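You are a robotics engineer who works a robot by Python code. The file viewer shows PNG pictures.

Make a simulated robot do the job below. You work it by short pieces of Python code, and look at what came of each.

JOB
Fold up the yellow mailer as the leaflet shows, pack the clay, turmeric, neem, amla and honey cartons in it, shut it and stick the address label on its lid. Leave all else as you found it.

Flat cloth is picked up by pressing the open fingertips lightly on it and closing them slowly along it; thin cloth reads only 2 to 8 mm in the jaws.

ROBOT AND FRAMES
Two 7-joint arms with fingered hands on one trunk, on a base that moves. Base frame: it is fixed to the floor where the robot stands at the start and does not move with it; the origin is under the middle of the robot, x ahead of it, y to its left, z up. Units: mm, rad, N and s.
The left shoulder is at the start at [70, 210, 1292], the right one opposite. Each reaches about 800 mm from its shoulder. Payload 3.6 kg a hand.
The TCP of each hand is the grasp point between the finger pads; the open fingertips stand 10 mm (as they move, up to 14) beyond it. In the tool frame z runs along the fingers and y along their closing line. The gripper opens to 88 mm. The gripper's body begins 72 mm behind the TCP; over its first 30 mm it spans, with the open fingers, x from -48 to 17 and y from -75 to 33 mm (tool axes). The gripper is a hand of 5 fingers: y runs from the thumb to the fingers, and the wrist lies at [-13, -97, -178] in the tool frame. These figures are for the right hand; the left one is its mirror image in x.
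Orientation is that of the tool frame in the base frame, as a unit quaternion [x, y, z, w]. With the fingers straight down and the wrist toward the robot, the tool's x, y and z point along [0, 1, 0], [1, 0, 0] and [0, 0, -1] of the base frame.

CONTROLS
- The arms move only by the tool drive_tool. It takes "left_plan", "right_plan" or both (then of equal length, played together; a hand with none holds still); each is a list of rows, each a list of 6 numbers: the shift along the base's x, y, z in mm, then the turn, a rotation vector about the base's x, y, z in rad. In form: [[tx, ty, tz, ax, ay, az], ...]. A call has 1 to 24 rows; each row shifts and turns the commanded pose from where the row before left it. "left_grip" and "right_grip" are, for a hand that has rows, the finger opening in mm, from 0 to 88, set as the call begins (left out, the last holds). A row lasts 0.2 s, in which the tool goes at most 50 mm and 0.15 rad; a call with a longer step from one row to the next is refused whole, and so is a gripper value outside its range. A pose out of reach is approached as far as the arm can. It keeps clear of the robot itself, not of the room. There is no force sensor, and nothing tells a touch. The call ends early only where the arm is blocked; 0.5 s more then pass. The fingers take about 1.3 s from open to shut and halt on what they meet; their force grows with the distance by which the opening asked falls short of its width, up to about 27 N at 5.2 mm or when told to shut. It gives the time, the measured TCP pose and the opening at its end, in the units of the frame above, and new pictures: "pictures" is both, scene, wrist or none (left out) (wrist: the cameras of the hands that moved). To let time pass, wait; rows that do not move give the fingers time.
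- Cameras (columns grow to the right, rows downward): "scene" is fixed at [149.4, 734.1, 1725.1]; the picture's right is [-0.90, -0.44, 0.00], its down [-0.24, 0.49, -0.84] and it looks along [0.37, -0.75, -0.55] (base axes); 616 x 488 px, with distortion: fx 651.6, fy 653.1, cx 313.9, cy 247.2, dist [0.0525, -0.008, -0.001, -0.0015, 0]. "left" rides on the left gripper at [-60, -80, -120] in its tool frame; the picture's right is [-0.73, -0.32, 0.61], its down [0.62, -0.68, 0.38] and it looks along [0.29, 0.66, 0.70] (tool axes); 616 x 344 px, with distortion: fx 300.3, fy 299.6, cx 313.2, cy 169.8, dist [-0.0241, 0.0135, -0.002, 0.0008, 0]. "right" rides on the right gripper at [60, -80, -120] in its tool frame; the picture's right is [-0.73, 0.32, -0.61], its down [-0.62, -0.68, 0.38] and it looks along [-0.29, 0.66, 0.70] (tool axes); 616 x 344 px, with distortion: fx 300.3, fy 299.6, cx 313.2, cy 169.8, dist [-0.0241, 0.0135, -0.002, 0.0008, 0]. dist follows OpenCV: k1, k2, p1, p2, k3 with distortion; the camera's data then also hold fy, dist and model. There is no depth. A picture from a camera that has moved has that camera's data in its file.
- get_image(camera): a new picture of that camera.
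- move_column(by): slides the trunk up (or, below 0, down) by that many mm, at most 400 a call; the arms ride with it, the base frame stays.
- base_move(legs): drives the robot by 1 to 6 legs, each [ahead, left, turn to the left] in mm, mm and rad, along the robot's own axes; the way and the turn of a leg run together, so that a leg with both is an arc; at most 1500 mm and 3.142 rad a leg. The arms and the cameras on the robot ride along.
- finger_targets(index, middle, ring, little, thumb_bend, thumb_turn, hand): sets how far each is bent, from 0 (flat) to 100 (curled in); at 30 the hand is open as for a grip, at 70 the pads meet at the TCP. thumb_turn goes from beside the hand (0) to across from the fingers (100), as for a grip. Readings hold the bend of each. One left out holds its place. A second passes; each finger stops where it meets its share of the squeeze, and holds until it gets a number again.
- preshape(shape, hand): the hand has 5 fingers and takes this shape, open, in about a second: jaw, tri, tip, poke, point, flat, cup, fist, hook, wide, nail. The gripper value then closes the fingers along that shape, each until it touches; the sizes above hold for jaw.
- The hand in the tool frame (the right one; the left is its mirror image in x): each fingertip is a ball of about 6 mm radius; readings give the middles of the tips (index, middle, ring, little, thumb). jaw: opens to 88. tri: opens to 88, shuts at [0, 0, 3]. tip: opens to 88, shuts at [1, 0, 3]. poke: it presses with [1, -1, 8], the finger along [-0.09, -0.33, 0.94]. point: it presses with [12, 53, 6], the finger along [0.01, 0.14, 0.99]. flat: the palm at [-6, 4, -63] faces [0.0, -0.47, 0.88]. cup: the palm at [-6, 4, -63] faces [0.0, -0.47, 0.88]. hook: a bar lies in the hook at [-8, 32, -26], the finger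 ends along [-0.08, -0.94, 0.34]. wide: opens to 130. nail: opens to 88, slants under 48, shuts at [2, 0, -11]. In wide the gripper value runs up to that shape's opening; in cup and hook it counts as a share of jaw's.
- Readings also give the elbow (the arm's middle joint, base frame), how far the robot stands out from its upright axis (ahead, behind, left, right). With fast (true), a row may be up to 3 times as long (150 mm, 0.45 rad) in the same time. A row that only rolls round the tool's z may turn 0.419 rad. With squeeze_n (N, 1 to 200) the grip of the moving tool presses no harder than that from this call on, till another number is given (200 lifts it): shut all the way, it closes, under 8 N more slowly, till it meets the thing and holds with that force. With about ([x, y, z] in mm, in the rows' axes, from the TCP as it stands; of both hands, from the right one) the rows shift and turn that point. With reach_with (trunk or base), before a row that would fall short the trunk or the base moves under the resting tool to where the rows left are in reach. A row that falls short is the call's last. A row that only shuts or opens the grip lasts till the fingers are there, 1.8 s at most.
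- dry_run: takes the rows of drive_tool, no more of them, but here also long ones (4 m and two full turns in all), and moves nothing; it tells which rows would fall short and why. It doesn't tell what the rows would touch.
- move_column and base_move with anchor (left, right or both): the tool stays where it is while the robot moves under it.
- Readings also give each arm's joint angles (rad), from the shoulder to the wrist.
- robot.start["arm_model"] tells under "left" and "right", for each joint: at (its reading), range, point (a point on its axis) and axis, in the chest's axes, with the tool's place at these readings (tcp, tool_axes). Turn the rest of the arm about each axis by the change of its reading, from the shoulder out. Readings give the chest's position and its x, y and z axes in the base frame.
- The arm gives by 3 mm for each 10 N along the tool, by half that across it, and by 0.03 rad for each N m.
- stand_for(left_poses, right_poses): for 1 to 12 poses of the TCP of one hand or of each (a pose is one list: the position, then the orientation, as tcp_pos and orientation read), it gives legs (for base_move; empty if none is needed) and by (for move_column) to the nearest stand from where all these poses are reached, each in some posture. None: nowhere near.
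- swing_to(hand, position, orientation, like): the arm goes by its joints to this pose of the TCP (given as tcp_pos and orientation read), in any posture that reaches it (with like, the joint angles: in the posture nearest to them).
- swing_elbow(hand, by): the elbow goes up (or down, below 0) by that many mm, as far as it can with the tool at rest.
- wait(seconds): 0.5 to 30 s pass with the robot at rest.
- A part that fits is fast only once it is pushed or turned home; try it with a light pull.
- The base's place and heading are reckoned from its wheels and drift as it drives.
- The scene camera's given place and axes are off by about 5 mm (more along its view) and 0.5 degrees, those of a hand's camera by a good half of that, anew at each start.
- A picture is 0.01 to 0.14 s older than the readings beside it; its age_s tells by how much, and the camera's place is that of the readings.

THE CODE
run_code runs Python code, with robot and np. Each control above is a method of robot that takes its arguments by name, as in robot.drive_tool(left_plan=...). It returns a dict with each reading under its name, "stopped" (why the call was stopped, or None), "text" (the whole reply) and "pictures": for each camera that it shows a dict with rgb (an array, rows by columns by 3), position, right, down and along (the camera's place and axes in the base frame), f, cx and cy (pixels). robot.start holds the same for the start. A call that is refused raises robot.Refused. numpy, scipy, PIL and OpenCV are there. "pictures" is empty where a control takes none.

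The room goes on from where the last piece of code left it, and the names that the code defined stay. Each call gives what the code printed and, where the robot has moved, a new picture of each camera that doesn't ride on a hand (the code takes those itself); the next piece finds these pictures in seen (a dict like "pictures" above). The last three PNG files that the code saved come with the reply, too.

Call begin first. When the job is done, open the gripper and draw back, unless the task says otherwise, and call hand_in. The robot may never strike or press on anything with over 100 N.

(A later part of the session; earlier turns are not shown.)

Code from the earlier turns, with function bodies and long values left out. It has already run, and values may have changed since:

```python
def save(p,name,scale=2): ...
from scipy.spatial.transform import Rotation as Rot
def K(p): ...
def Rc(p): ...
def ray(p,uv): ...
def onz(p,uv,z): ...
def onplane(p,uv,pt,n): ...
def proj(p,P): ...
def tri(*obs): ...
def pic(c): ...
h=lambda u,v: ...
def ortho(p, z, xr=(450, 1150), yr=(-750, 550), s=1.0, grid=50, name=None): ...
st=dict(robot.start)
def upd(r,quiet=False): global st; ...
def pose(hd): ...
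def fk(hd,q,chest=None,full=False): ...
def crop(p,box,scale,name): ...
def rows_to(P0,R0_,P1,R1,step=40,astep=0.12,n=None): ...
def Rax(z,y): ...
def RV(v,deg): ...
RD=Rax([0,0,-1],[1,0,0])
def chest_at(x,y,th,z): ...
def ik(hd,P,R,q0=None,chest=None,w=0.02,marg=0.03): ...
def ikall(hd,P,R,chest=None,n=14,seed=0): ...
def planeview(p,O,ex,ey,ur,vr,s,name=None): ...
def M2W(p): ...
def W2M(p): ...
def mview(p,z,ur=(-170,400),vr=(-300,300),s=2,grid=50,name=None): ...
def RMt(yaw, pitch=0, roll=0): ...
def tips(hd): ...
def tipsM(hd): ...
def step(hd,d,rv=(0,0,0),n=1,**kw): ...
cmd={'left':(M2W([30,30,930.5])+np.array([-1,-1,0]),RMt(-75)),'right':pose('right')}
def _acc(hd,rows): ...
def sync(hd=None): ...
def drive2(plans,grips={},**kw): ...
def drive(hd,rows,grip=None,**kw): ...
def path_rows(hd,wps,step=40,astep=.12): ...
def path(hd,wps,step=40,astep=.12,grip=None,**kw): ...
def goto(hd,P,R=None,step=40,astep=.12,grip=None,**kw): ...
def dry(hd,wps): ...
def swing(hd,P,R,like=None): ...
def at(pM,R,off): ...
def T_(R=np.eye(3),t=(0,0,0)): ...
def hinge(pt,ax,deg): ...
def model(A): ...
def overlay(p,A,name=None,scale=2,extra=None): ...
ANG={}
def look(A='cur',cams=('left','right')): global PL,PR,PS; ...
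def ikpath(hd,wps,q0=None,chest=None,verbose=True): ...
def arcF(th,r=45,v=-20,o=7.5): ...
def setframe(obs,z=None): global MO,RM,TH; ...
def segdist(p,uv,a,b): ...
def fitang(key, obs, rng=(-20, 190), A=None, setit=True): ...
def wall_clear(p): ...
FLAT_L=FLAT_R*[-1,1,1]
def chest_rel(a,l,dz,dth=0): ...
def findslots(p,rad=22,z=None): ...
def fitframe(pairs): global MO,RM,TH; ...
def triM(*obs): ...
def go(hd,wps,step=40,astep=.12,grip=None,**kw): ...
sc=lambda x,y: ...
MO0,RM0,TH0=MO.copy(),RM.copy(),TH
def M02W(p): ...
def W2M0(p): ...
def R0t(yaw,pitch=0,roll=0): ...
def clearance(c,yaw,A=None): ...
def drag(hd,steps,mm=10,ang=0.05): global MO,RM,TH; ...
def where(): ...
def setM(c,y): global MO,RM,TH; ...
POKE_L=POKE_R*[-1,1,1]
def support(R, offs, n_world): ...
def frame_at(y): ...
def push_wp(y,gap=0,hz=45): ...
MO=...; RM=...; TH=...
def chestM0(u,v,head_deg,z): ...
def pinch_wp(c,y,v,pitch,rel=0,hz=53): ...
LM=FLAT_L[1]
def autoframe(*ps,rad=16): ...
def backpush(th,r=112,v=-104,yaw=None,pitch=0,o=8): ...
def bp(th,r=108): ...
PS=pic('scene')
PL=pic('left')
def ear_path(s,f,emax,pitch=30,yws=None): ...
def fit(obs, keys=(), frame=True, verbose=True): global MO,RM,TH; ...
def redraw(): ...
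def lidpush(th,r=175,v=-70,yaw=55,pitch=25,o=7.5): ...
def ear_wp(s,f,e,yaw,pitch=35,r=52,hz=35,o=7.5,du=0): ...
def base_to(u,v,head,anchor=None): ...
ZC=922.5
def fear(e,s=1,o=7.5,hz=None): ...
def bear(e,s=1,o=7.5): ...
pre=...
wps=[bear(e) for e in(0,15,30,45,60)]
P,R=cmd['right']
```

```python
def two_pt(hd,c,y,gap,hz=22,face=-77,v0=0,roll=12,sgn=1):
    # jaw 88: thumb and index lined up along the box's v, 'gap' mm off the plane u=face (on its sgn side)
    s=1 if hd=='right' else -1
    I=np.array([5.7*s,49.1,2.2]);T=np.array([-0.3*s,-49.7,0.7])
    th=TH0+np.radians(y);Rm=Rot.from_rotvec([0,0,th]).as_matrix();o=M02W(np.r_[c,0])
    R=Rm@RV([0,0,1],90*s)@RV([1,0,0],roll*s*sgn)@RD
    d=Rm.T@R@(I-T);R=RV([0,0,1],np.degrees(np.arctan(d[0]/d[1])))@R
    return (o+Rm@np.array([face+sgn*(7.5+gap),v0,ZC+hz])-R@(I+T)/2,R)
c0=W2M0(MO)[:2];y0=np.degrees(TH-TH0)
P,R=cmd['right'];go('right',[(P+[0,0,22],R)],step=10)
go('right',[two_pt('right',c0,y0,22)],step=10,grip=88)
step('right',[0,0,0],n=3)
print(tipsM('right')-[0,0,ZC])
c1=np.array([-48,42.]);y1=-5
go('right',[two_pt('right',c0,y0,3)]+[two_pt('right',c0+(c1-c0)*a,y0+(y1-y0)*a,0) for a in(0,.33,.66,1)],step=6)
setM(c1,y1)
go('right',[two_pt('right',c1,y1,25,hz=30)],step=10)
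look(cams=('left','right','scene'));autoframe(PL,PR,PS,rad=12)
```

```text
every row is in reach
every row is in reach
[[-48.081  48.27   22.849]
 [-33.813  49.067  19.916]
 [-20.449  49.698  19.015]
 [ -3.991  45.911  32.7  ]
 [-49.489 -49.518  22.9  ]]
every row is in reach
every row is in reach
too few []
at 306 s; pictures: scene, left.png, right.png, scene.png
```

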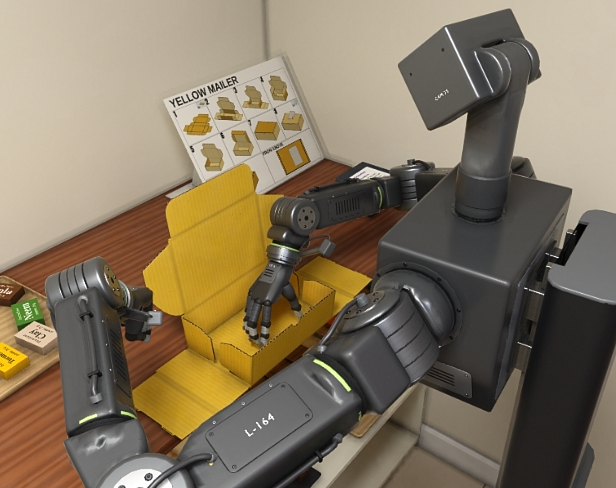

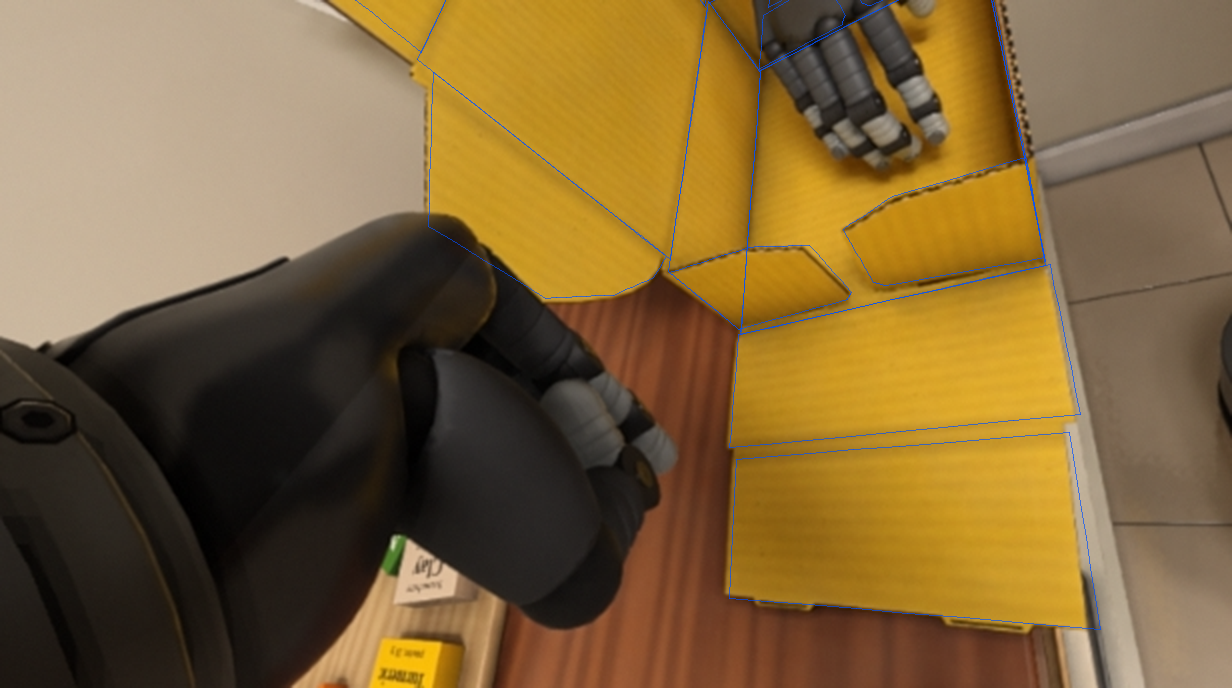

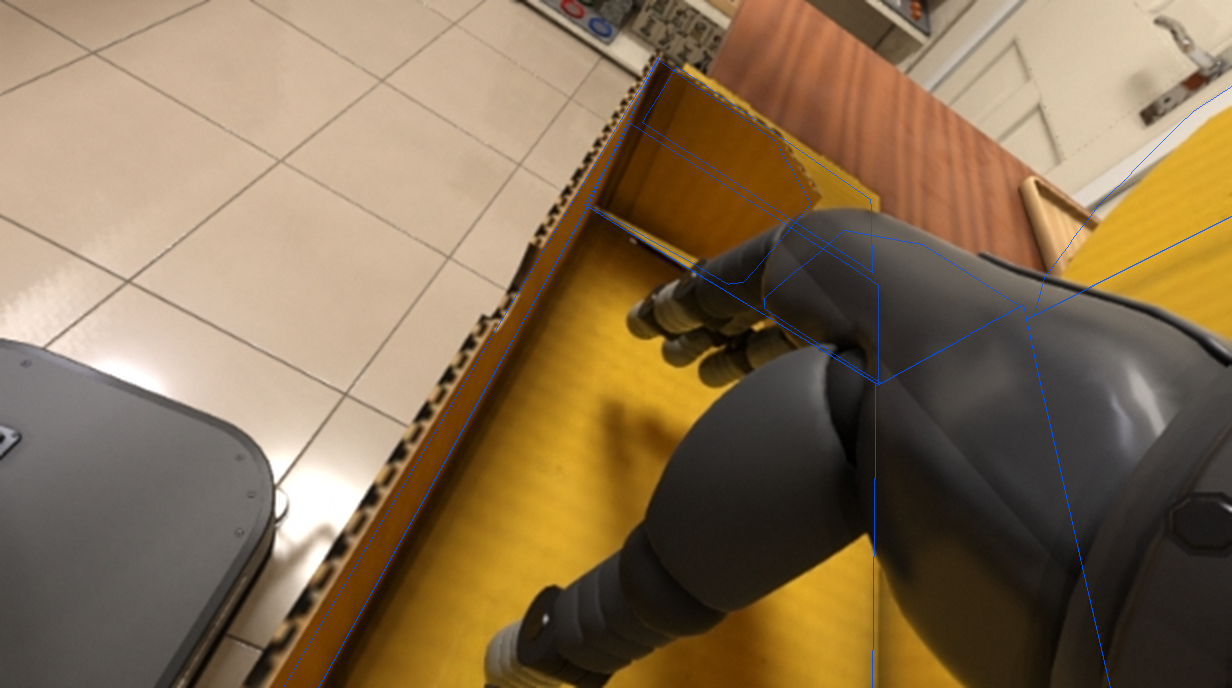

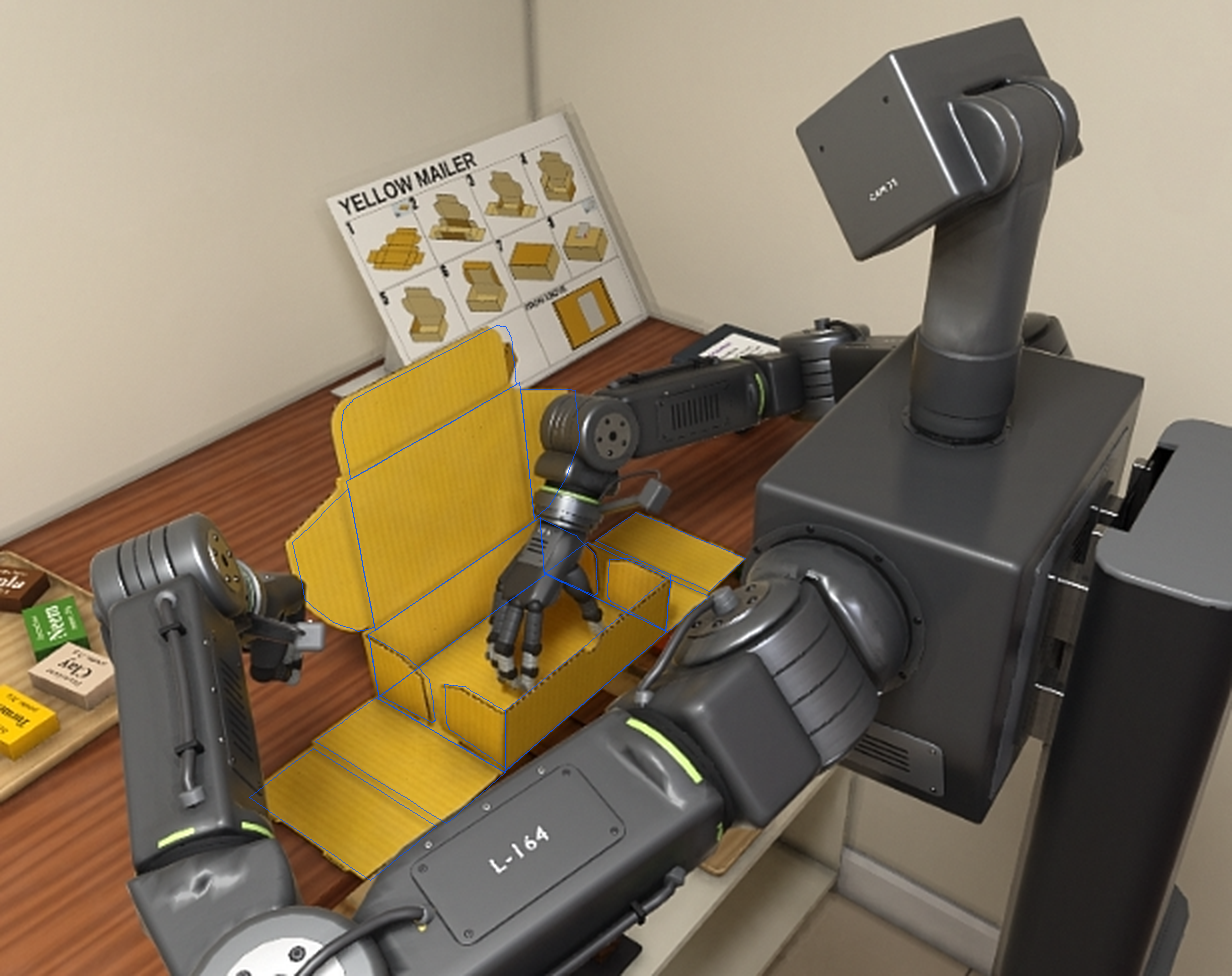

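```python
go('right',[(M2W([-15,-20,1060]),RMt(80,0)),(M2W([-30,-240,1080]),RMt(65,5))],step=25,grip=30)
base_to(-540,60,-4,anchor='both')
upd(robot.preshape(shape='flat',hand='left'))
look(cams=('left','right','scene'))
```

```text
every row is in reach
stand M0 [-542.   61.] -4.3 wall 172
at 316 s; pictures: scene, left.png, right.png, scene.png
```

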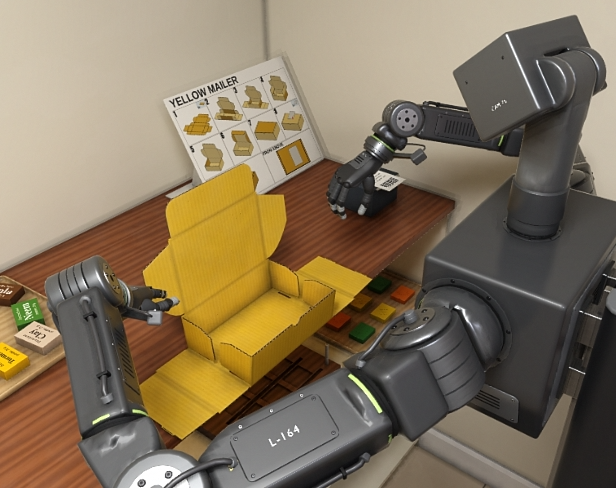

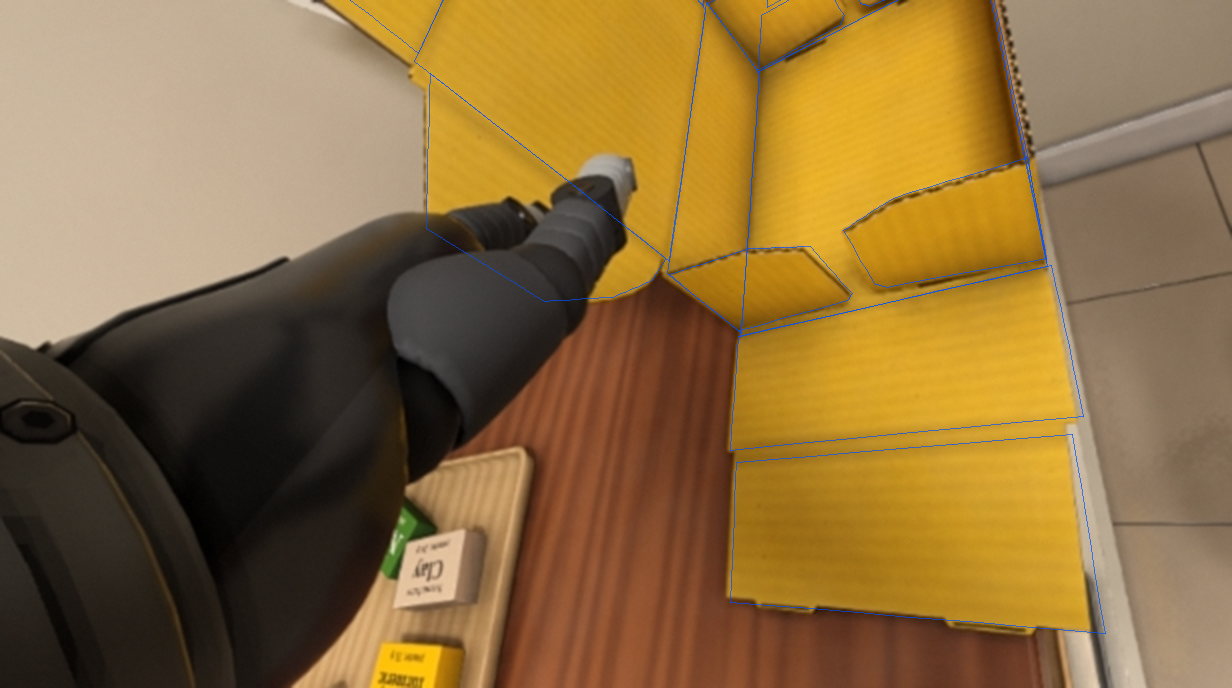

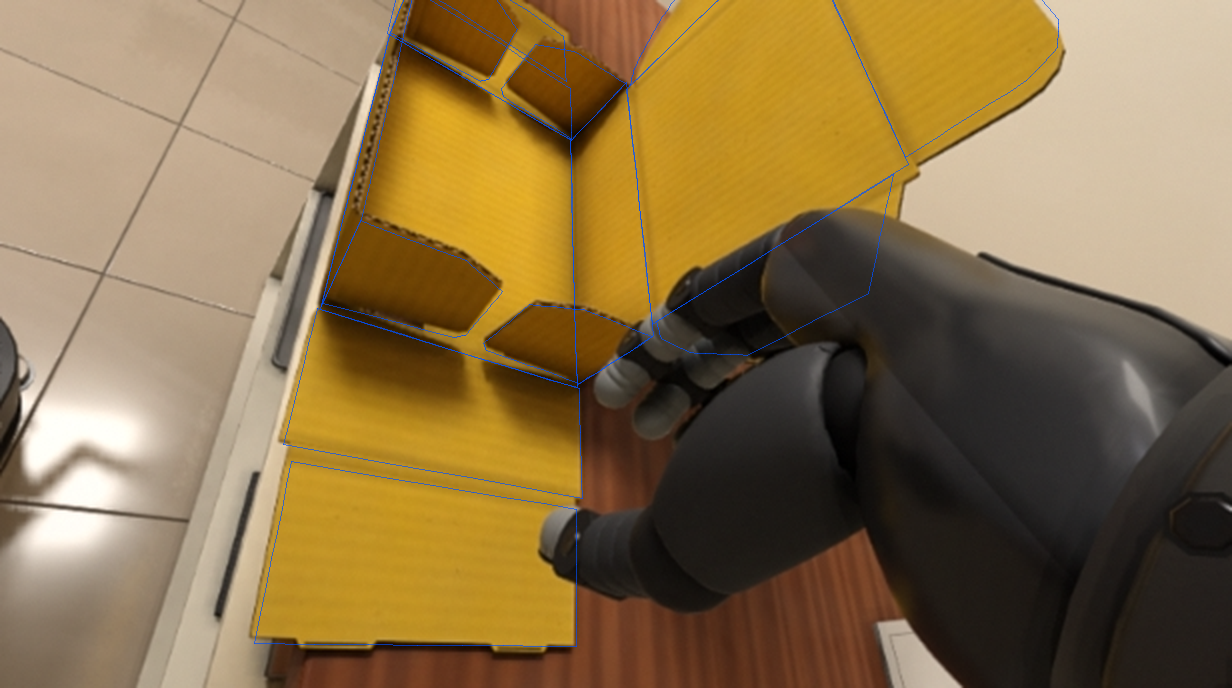

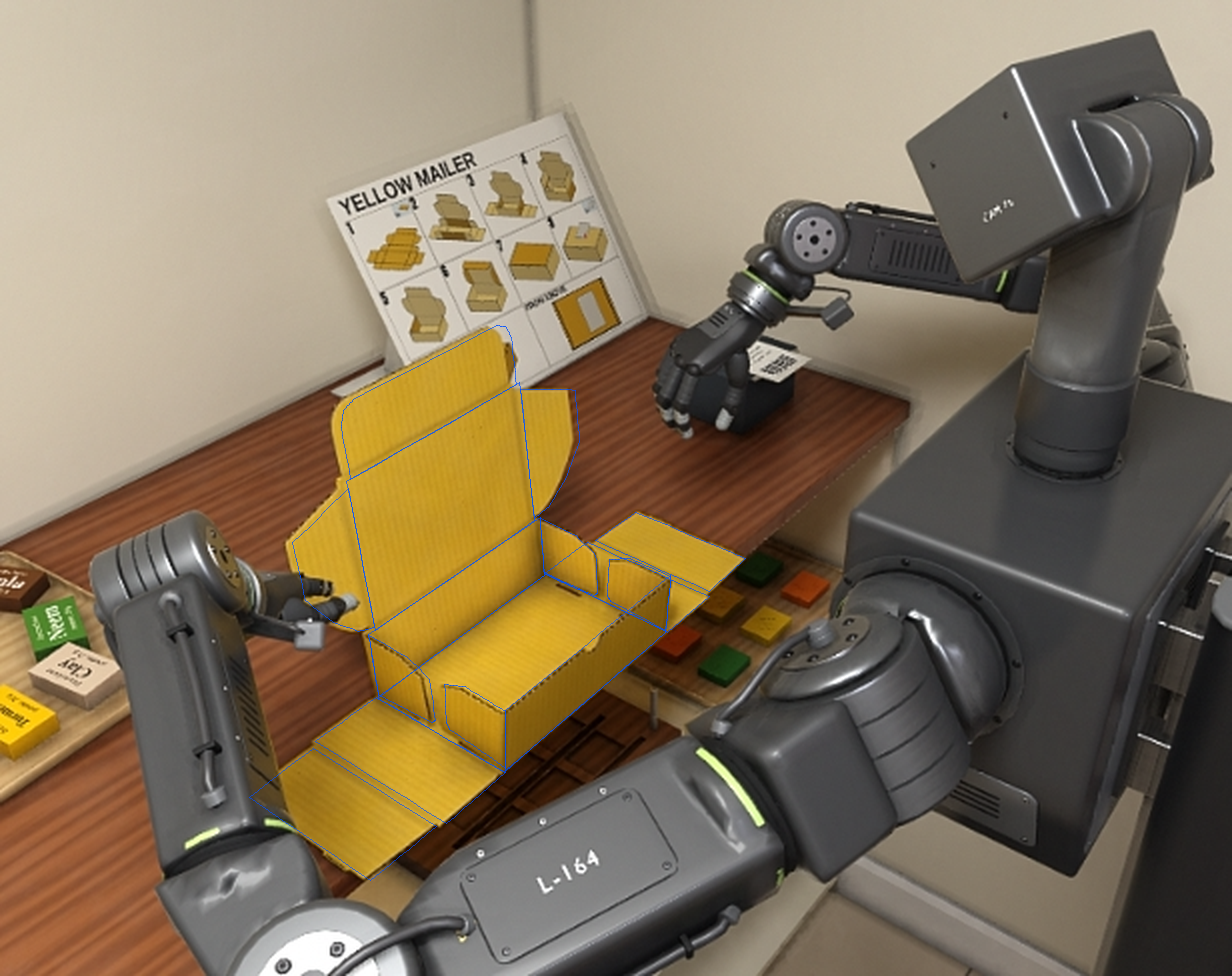

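```python
import inspect
look()
```

```text
at 316 s; pictures: left.png, right.png
```

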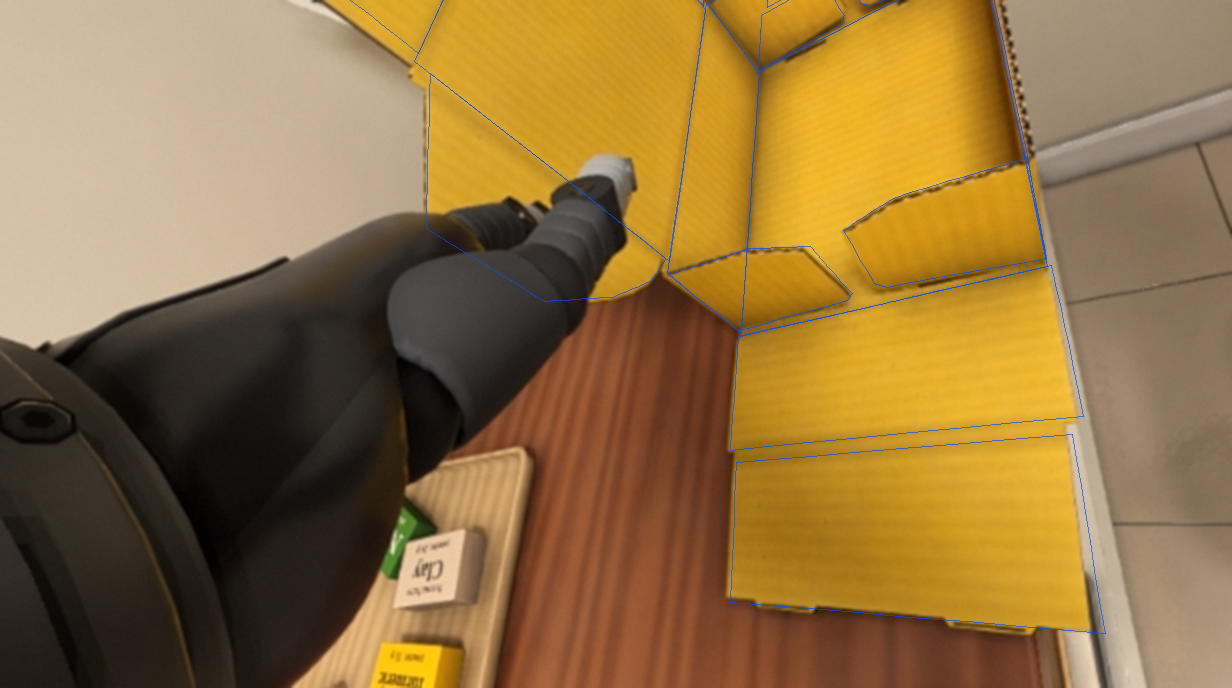

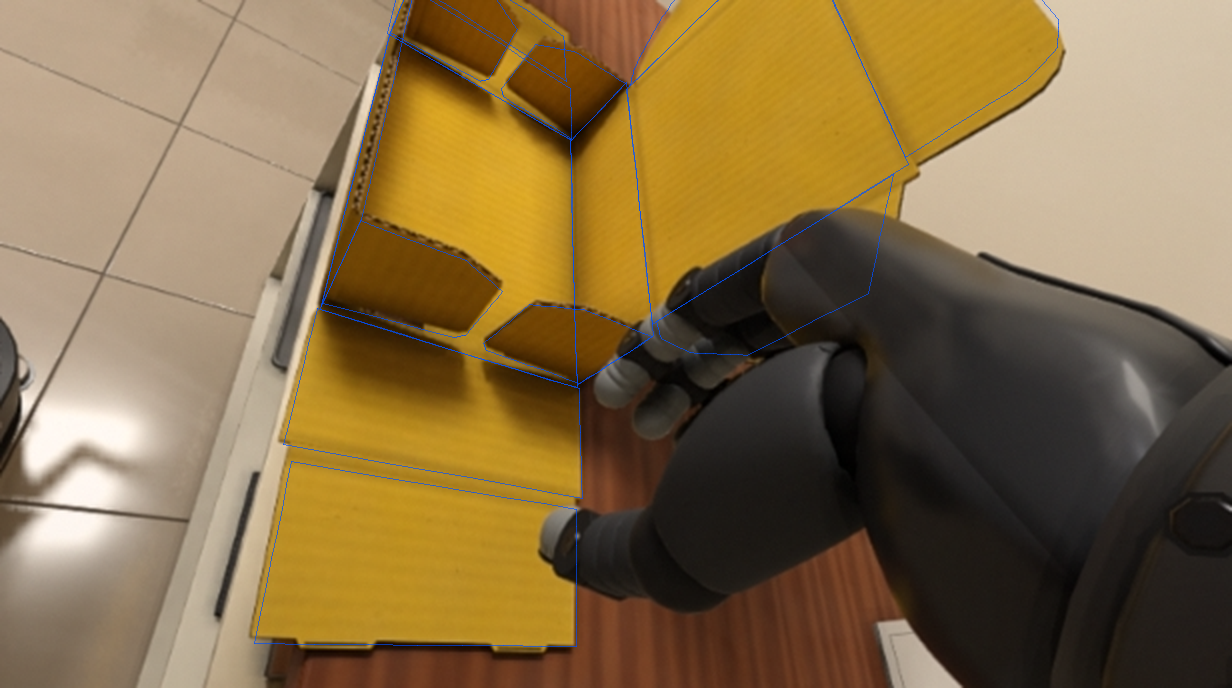

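```python
print(st.keys())
look(cams=('scene',))
for p,uv in [(PL,(1040,645)),(PL,(1046,688)),(PL,(1056,632)),(PL,(1062,688)),(PL,(1090,630)),(PL,(728,597)),(PR,(300,660)),(PR,(290,688)),(PR,(270,650)),(PR,(250,637))]:
    print(uv, W2M(onz(p,h(*uv),921)).round(1))
crop(PL,(480,260,616,344),8,'c1.png');crop(PR,(90,270,226,344),8,'c2.png')
```

```text
dict_keys(['stopped', 'text', 't', 'left_tcp_pos', 'left_orientation', 'left_grip_width', 'left_shape', 'left_bend', 'left_fingertips', 'left_joint angles', 'left_elbow', 'right_tcp_pos', 'right_orientation', 'right_grip_width', 'right_shape', 'right_bend', 'right_fingertips', 'right_joint angles', 'right_elbow', 'trunk travel left (down, up)', 'robot x, y, heading', 'stands out', 'chest position', 'chest axes', 'pictures', 'arm_model', "left joints allow a turn about the tool's z of", "right joints allow a turn about the tool's z of", 'right hand out of reach, approached as far as the arm can'])
(1040, 645) [-52.9 271.5 921. ]
(1046, 688) [-52.8 284.8 921. ]
(1056, 632) [-58.2 266.9 921. ]
(1062, 688) [-57.4 284.1 921. ]
(1090, 630) [-68.  265.3 921. ]
(728, 597) [ 74.1 263.8 921. ]
(300, 660) [ -55.  -271.5  921. ]
(290, 688) [ -56.6 -280.8  921. ]
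(270, 650) [ -66.  -268.1  921. ]
(250, 637) [ -73.6 -263.9  921. ]
at 316 s; pictures: scene.png, c1.png, c2.png
```

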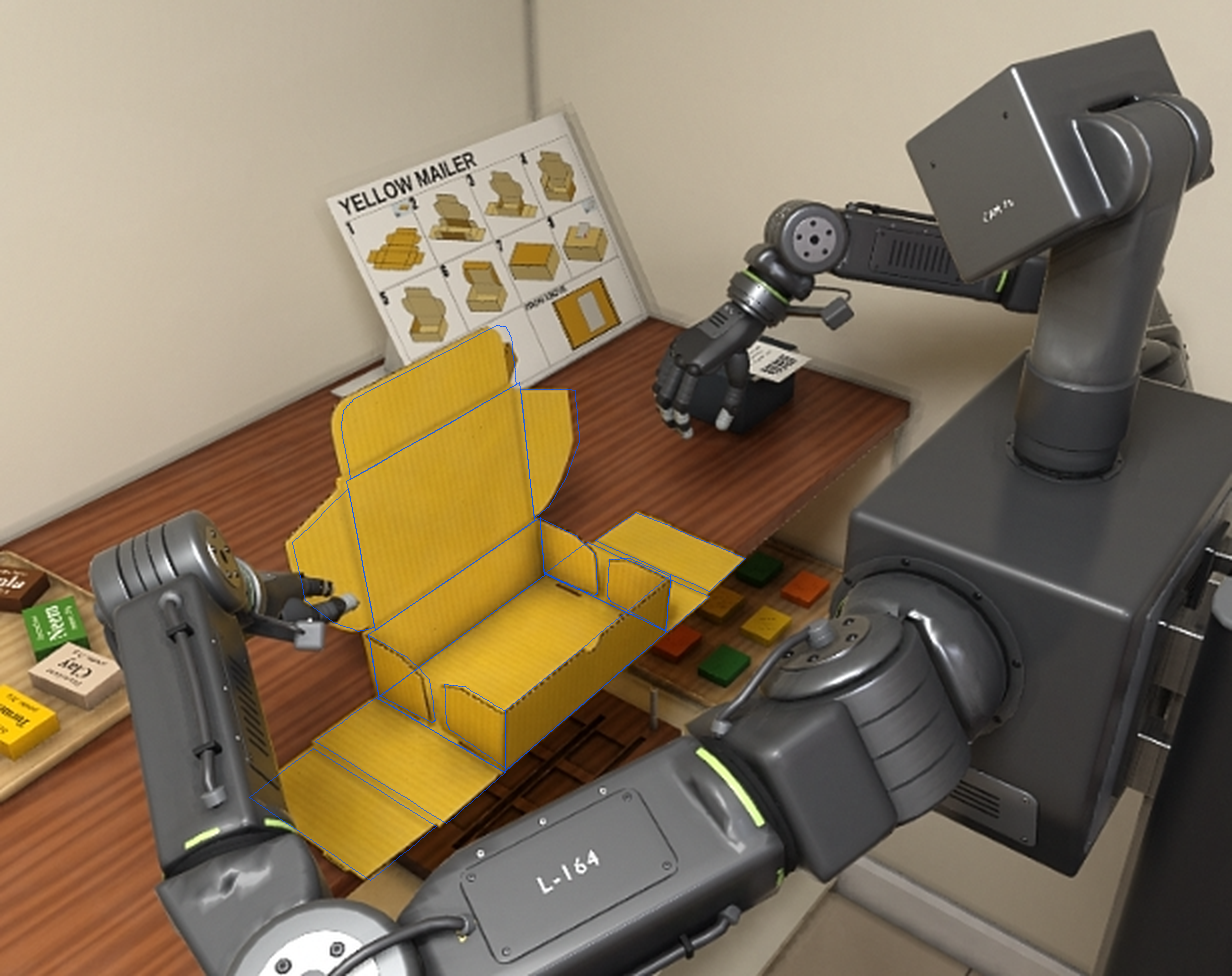

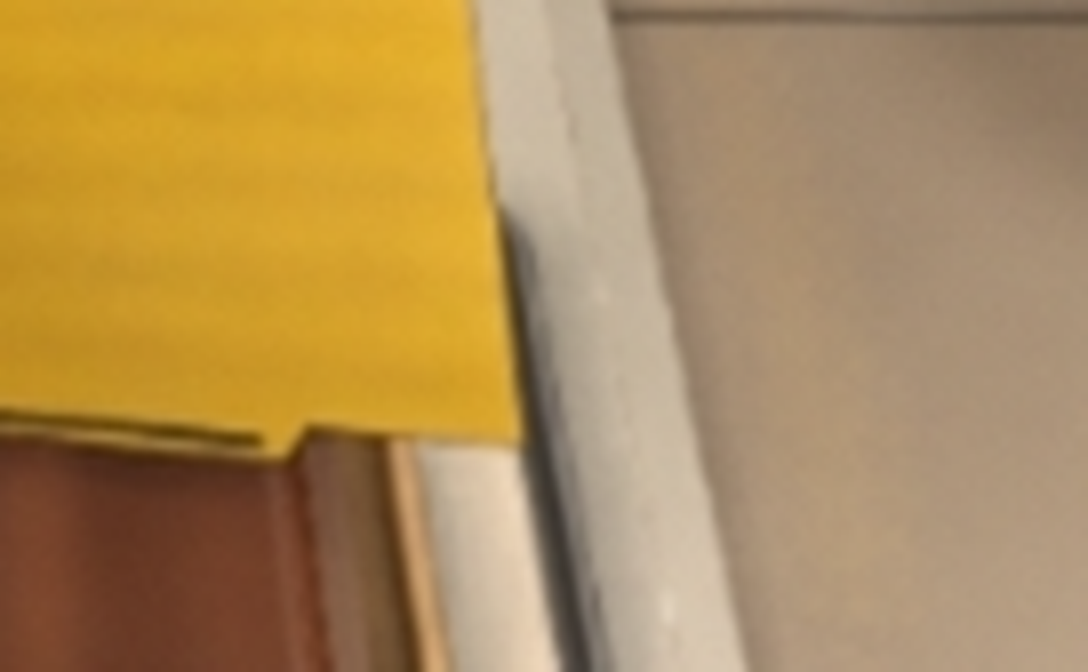

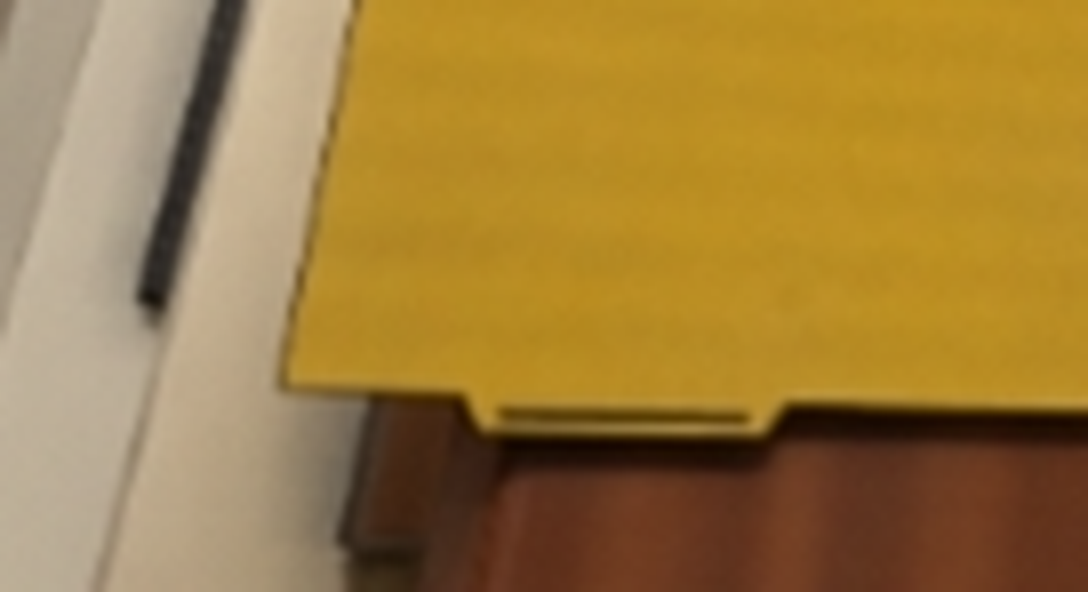

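```python
def jawpose(hd,F,T,u=-9,yaw=90):
    # F,T: (|v|, h) of fingertip and thumb centres for the side on hd's side; returns pose and opening
    s=1 if hd=='left' else -1
    F=np.array(F,float);T=np.array(T,float);d=F-T;p=np.degrees(np.arctan2(d[1],-d[0]));m=(F+T)/2
    R=RMt(-s*yaw,p)
    return at([u,s*m[0],ZC+m[1]],R,[0,0,2]),np.linalg.norm(d)-12
JS=[((180,108),(244,63)),((125,120),(189,75)),((92,110),(156,65)),((70,92),(134,47)),((63,81),(127,36)),((63.3,61.6),(127,34)),((69.4,45.8),(127,32)),((80.5,33.2),(127,30)),((91.4,27),(127,27)),((103.5,24),(127,24))]
print(st['chest position'],st['left_joint angles'],[ (np.round(j['range'],2)) for j in robot.start['arm_model']['left']['joints']] if 'joints' in robot.start['arm_model']['left'] else robot.start['arm_model']['left'].keys())
wps=[jawpose('left',F,T)[0] for F,T in JS]
print('here');_=ikpath('left',wps[::2])
for stand in [(-470,61,-5),(-450,120,-5),(-450,180,-15)]:
    print(stand);_=ikpath('left',wps[::2],chest=chestM0(*stand,1225))
```

```text
[162.2, 2.2, 1229.0] [1.005, 1.176, -0.798, 1.81, 1.773, -1.208, -0.522] dict_keys(['at', 'range', 'point', 'axis', 'slides', 'tcp', 'tool_axes'])
here
[ 0.7   0.95 -0.66  1.41  2.33 -1.38 -1.45] err 0.0 0.0 elbowM [-287.  432. 1096.] wristM [   4.  395. 1099.]
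[ 0.72  0.85 -0.73  1.58  2.23 -1.19 -1.3 ] err 0.0 0.0 elbowM [-269.  411. 1080.] wristM [   4.  307. 1101.]
[ 0.7   0.79 -0.77  1.57  2.18 -1.13 -1.32] err 0.0 0.0 elbowM [-264.  396. 1065.] wristM [   4.  278. 1072.]
[ 0.87  0.79 -0.94  1.66  1.82 -1.16 -1.01] err 0.0 0.0 elbowM [-240.  395. 1091.] wristM [   4.  234. 1114.]
[ 0.96  0.77 -1.04  1.69  1.63 -1.25 -0.85] err 0.0 0.0 elbowM [-224.  388. 1104.] wristM [   4.  206. 1129.]
(-470, 61, -5)
[ 0.35  1.12 -0.42  1.75  2.38 -1.27 -1.42] err 0.0 0.0 elbowM [-280.  466. 1099.] wristM [   4.  395. 1099.]
[ 0.45  0.99 -0.54  1.9   2.2  -1.08 -1.22] err 0.0 0.0 elbowM [-254.  443. 1073.] wristM [   4.  307. 1101.]
[ 0.44  0.91 -0.61  1.89  2.12 -1.03 -1.23] err 0.0 0.0 elbowM [-247.  427. 1054.] wristM [   4.  278. 1072.]
[ 0.63  0.9  -0.76  1.98  1.72 -1.14 -0.85] err 0.0 0.0 elbowM [-216.  423. 1072.] wristM [   4.  234. 1114.]
[ 0.74  0.87 -0.86  2.01  1.52 -1.28 -0.69] err 0.0 0.0 elbowM [-195.  415. 1079.] wristM [   4.  206. 1129.]
(-450, 120, -5)
[ 0.36  1.09 -0.49  1.92  2.29 -1.1  -1.31] err 0.0 0.0 elbowM [-261.  520. 1089.] wristM [   4.  395. 1099.]
[ 0.5   0.91 -0.65  2.02  2.05 -0.95 -1.06] err 0.0 0.0 elbowM [-223.  487. 1059.] wristM [   4.  307. 1101.]
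[ 0.49  0.83 -0.73  1.98  1.96 -0.9  -1.07] err 0.0 0.0 elbowM [-216.  469. 1040.] wristM [   4.  278. 1072.]
[ 0.69  0.79 -0.88  2.05  1.56 -1.08 -0.66] err 0.0 0.0 elbowM [-177.  458. 1058.] wristM [   4.  234. 1114.]
[ 0.8   0.74 -0.97  2.05  1.4  -1.26 -0.5 ] err 0.0 0.0 elbowM [-154.  445. 1068.] wristM [   4.  206. 1129.]
(-450, 180, -15)
[-0.02  1.08 -0.12  2.09  2.16 -0.98 -1.18] err 0.0 0.0 elbowM [-237.  560. 1075.] wristM [   4.  395. 1099.]
[ 0.25  0.88 -0.4   2.15  1.82 -0.91 -0.87] err 0.0 0.0 elbowM [-194.  512. 1033.] wristM [   4.  307. 1101.]
[ 0.27  0.79 -0.49  2.1   1.72 -0.88 -0.88] err 0.0 0.0 elbowM [-190.  489. 1013.] wristM [   4.  278. 1072.]
[ 0.48  0.75 -0.65  2.14  1.35 -1.15 -0.5 ] err 0.0 0.0 elbowM [-146.  470. 1026.] wristM [   4.  234. 1114.]
[ 0.61  0.71 -0.76  2.13  1.23 -1.35 -0.36] err 0.0 0.0 elbowM [-121.  453. 1034.] wristM [   4.  206. 1129.]
at 316 s; pictures: none, as the robot has not moved
```

```python
print(np.round(robot.start['arm_model']['left']['range'],2).tolist())
sync()
R=RMt(80)
go('right',[(M2W([-5,-140,1075]),RMt(72,3)),(M2W([0,-40,1040]),R),(M2W([0,-35,960]),R)],grip=30)
print(tipsM('right').round(1))
look(cams=('left','right','scene'))
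```

```text
[[-1.15, 2.97], [-0.4, 2.57], [-2.57, 2.57], [0.03, 2.51], [-2.86, 2.86], [-1.41, 1.41], [-3.0, 3.0]]
every row is in reach
[[ -0.4 -15.1 958. ]
 [ 15.1 -18.6 958.5]
 [ 27.9 -19.8 961.1]
 [ 41.2 -21.2 972.1]
 [ -2.5 -58.6 959.3]]
at 319 s; pictures: scene, left.png, right.png, scene.png
```

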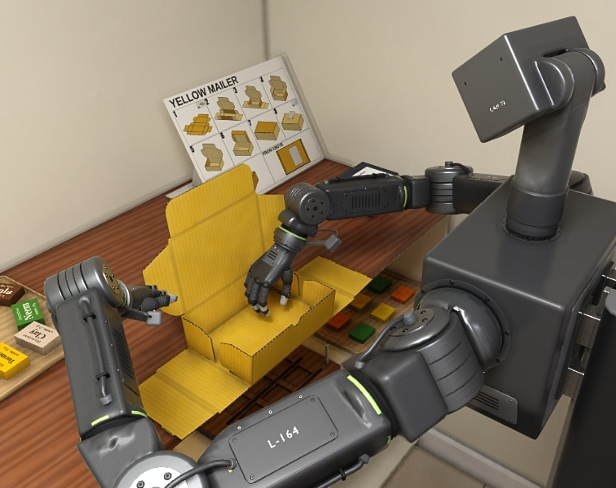

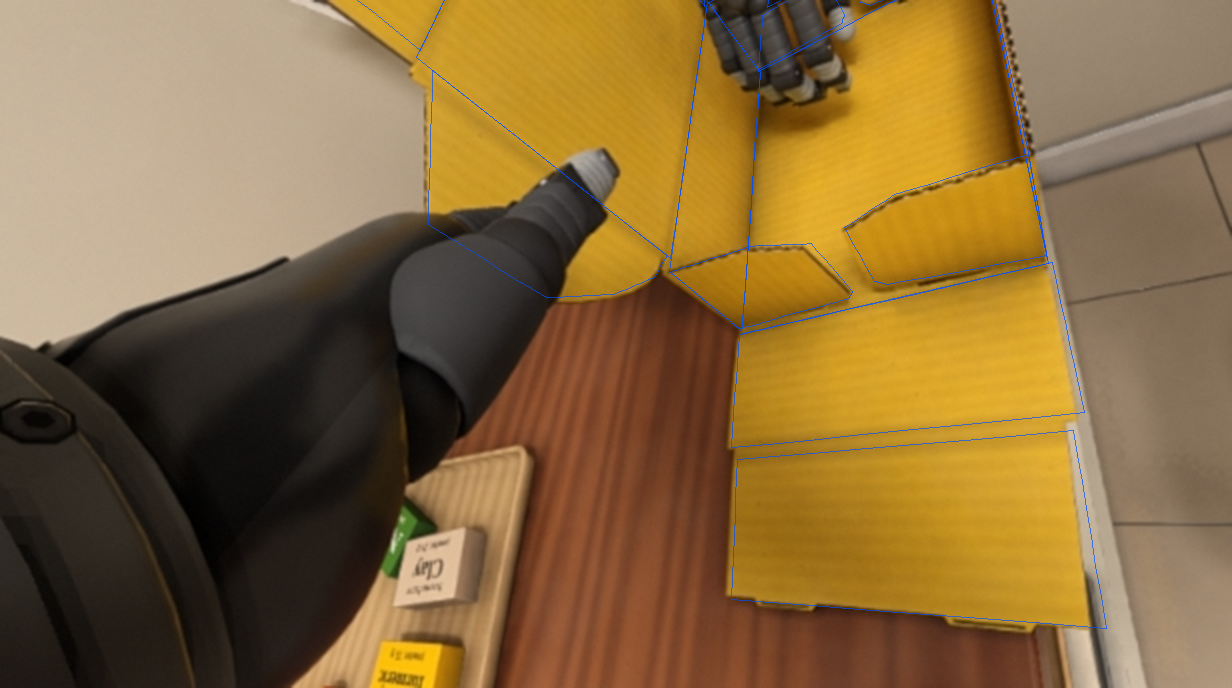

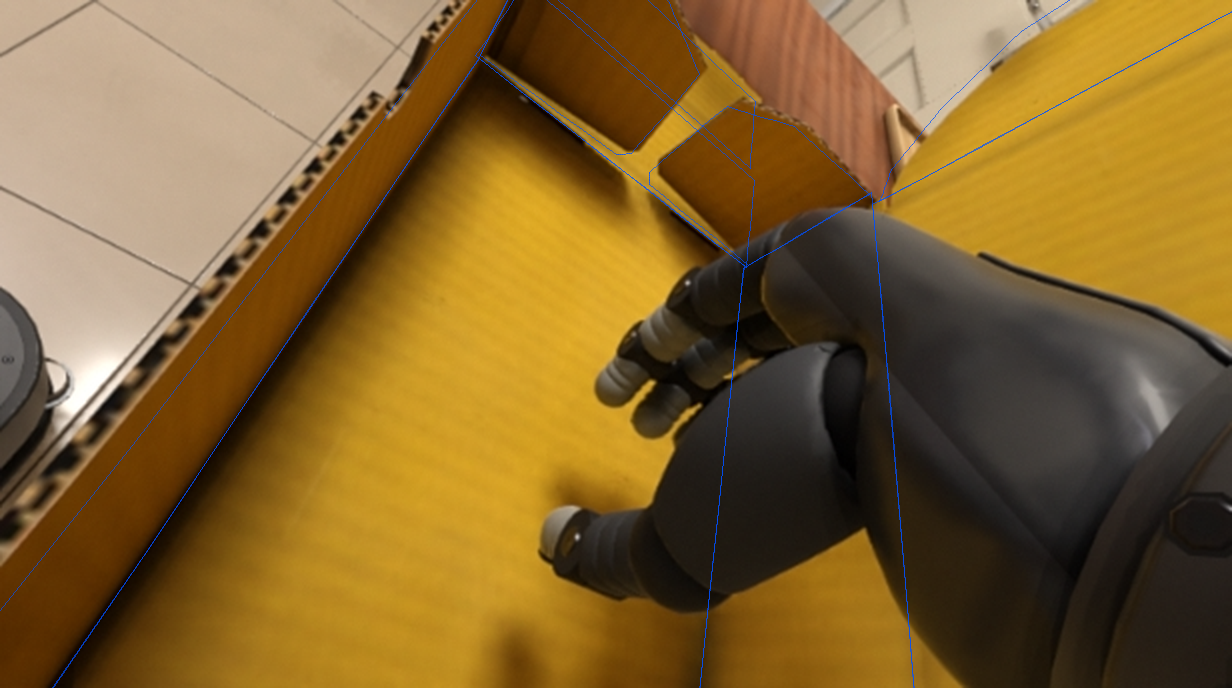

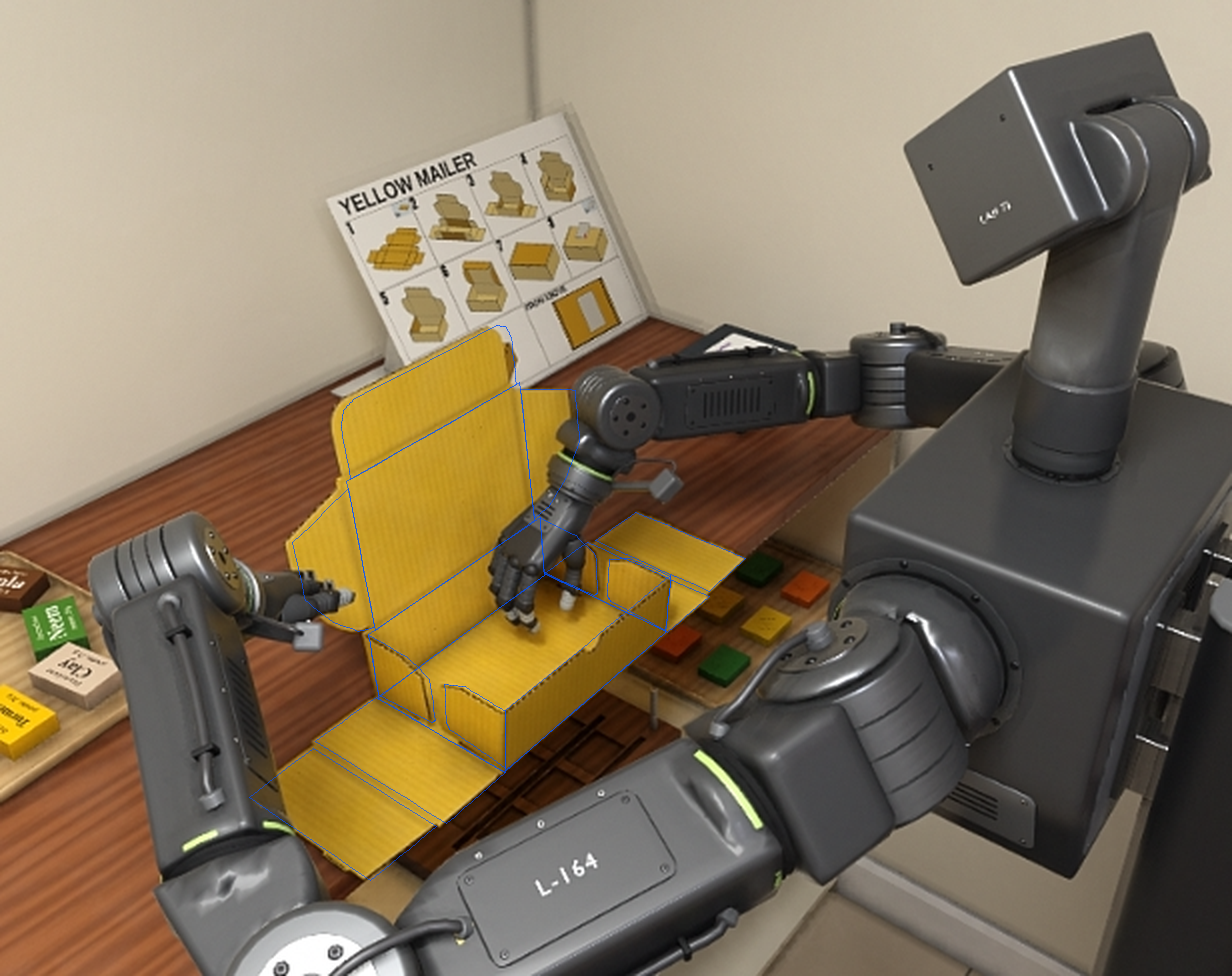

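```python
R=RMt(80)
go('right',[(M2W([0,-35,938]),R)],step=20)
go('right',[(M2W([0,-35,927.5]),R)],step=4)
print(W2M(pose('right')[0]).round(1),tipsM('right').round(1),st['right_bend'])
print(st['left_shape'],st['left_bend'],np.round(st['left_fingertips'],1))
RL=RMt(-25,10)
go('left',[at([-60,250,1060],RMt(-45,10),LM),at([-105,228,990],RL,LM),at([-100,228,ZC+10],RL,LM)])
print(tipsM('left').round(1))
look(cams=('left','scene'))
```

```text
every row is in reach
every row is in reach
right off cmd by (M) [-0.2 -1.6  5. ] 0.003
[ -0.2 -36.6 932.5] [[ -1.9 -14.3 929. ]
 [ 13.6 -17.8 929.5]
 [ 26.4 -18.9 932.1]
 [ 39.7 -20.3 943.1]
 [ -4.  -57.8 930.5]] [56.0, 57.0, 56.0, 57.0, 55.0, 100.0]
flat [1.0, 0.0, 1.0, 0.0, 70.0, 0.0] [[ -9.6  79.  -17.8]
 [  9.5  88.9 -15.8]
 [ 26.3  78.4 -17.3]
 [ 45.6  63.4 -29.8]
 [-34.7  46.  -38.5]]
left hand would fall short: row 2, 3 (row 2: joint 4 at its end (1 is at the shoulder); short by 33.0 mm and 0.105 rad; another posture of the arm reaches the last pose; with reach_with the robot looks for a place from which the rows are in reach)
Traceback (most recent call last):
  File "code91", line 7, in <module>
    go('left',[at([-60,250,1060],RMt(-45,10),LM),at([-105,228,990],RL,LM),at([-100,228,ZC+10],RL,LM)])
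    ~~^^^^^^^^^^^^^^^^^^^^^^^^^^^^^^^^^^^^^^^^^^^^^^^^^^^^^^^^^^^^^^^^^^^^^^^^^^^^^^^^^^^^^^^^^^^^^^^^
  File "code38", line 6, in go
    if not dry(hd,wps[:24]): raise RuntimeError('not in reach')
                             ^^^^^^^^^^^^^^^^^^^^^^^^^^^^^^^^^^
RuntimeError: not in reach
at 320 s; pictures: scene
```

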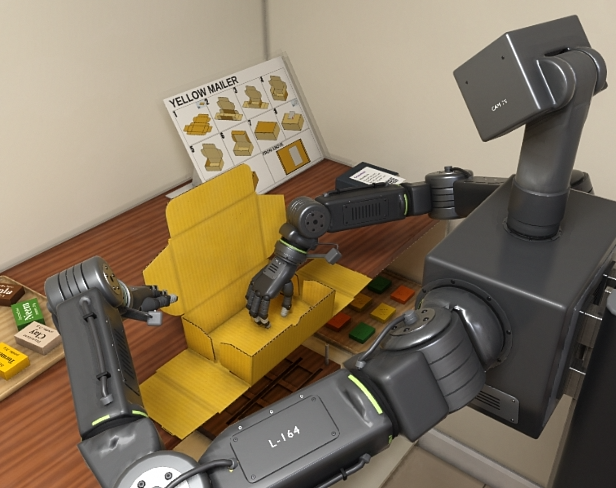

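```python
for yaw,p in[(-35,10),(-45,10),(-45,18)]:
    RL=RMt(yaw,p);print(yaw,p)
    w=[at([-20,270,1020],RMt(-58,15),LM),at([-95,228,965],RMt(-50,15),LM),at([-100,228,ZC-26],RL,LM),at([-66,228,ZC-26],RL,LM),at([-66,228,ZC+14],RL,LM)]
    _=ikpath('left',w);dry('left',w)
    P,R=w[3];print(np.array([W2M(P+R@o) for o in FLAT_L]).round(1).tolist())
```

```text
-35 10
[ 0.77  1.59 -1.1   1.84  2.43 -0.75 -1.32] err 0.0 0.0 elbowM [-408.  499. 1223.] wristM [-134.  460. 1128.]
[ 0.74  1.75 -1.43  2.2   2.56 -0.26 -1.51] err 0.0 0.0 elbowM [-446.  498. 1250.] wristM [-235.  400. 1073.]
[ 0.53  1.64 -1.45  2.28  2.83  0.2  -1.74] err 0.0 0.0 elbowM [-425.  499. 1224.] wristM [-271.  352. 1024.]
[-0.82  1.67 -0.06  2.2   2.83  0.2  -1.64] err 0.1 0.0 elbowM [-390.  497. 1227.] wristM [-237.  352. 1024.]
[-0.38  1.8  -0.45  2.3   2.75  0.2  -1.45] err 0.0 0.0 elbowM [-385.  493. 1273.] wristM [-237.  352. 1064.]
every row is in reach
[[-85.9, 219.7, 894.4], [-66.0, 228.0, 896.5], [-61.2, 247.7, 899.4], [-67.9, 275.0, 905.6], [-127.0, 218.6, 912.3]]
-45 10
[ 0.77  1.59 -1.1   1.84  2.43 -0.75 -1.32] err 0.0 0.0 elbowM [-408.  499. 1223.] wristM [-134.  460. 1128.]
[ 0.74  1.75 -1.43  2.2   2.56 -0.26 -1.51] err 0.0 0.0 elbowM [-446.  498. 1250.] wristM [-235.  400. 1073.]
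[ 0.24  1.65 -1.1   2.17  2.22 -0.04 -1.2 ] err 0.1 0.001 elbowM [-418.  499. 1229.] wristM [-247.  380. 1023.]
[ 0.3   1.56 -1.05  2.09  1.79 -0.16 -0.74] err 0.0 0.0 elbowM [-409.  498. 1206.] wristM [-213.  380. 1024.]
[ 0.33  1.66 -1.01  2.17  1.8  -0.19 -0.67] err 0.0 0.0 elbowM [-418.  499. 1235.] wristM [-213.  380. 1064.]
every row is in reach
[[-87.1, 223.3, 894.4], [-66.0, 228.0, 896.5], [-57.9, 246.6, 899.4], [-59.7, 274.6, 905.6], [-127.7, 229.3, 912.3]]
-45 18
[ 0.77  1.59 -1.1   1.84  2.43 -0.75 -1.32] err 0.0 0.0 elbowM [-408.  499. 1223.] wristM [-134.  460. 1128.]
[ 0.74  1.75 -1.43  2.2   2.56 -0.26 -1.51] err 0.0 0.0 elbowM [-446.  498. 1250.] wristM [-235.  400. 1073.]
[ 1.69  1.67 -2.54  2.12  2.83 -0.13 -1.9 ] err 7.1 0.043 elbowM [-442.  498. 1202.] wristM [-254.  389. 1006.]
[-0.42  1.48 -0.38  2.01  2.83 -0.16 -1.88] err 0.1 0.001 elbowM [-423.  496. 1180.] wristM [-224.  391.  993.]
[ 1.09  1.63 -1.84  2.11  2.83 -0.14 -1.79] err 0.1 0.002 elbowM [-425.  499. 1216.] wristM [-224.  391. 1033.]
every row is in reach
[[-86.8, 223.0, 892.8], [-66.0, 228.0, 896.5], [-58.1, 246.8, 898.3], [-60.4, 275.3, 901.5], [-128.9, 230.5, 906.0]]
at 320 s; pictures: scene
```

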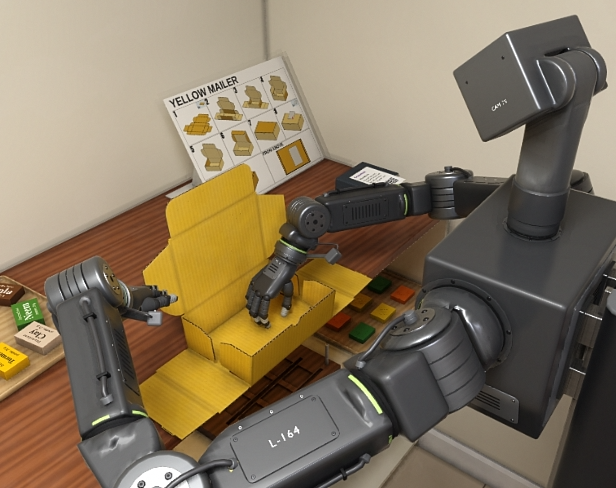

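```python
RL=RMt(-35,10)
go('left',[at([-20,270,1020],RMt(-58,15),LM),at([-98,215,960],RMt(-48,12),LM),at([-100,190,ZC+5],RMt(-42,10),LM),at([-97,182,ZC-24],RL,LM)],step=30,astep=0.08)
print(tipsM('left').round(1),st['left_joint angles'])
look(cams=('left','scene'))
```

```text
every row is in reach
[[-115.8  171.9  897.5]
 [ -96.5  181.7  897.2]
 [ -93.7  201.1  897. ]
 [ -98.4  227.1  906.5]
 [-157.2  172.7  912.6]] [-1.127, 1.81, 0.098, 2.344, 2.546, 0.466, -1.333]
at 324 s; pictures: scene, left.png, scene.png
```

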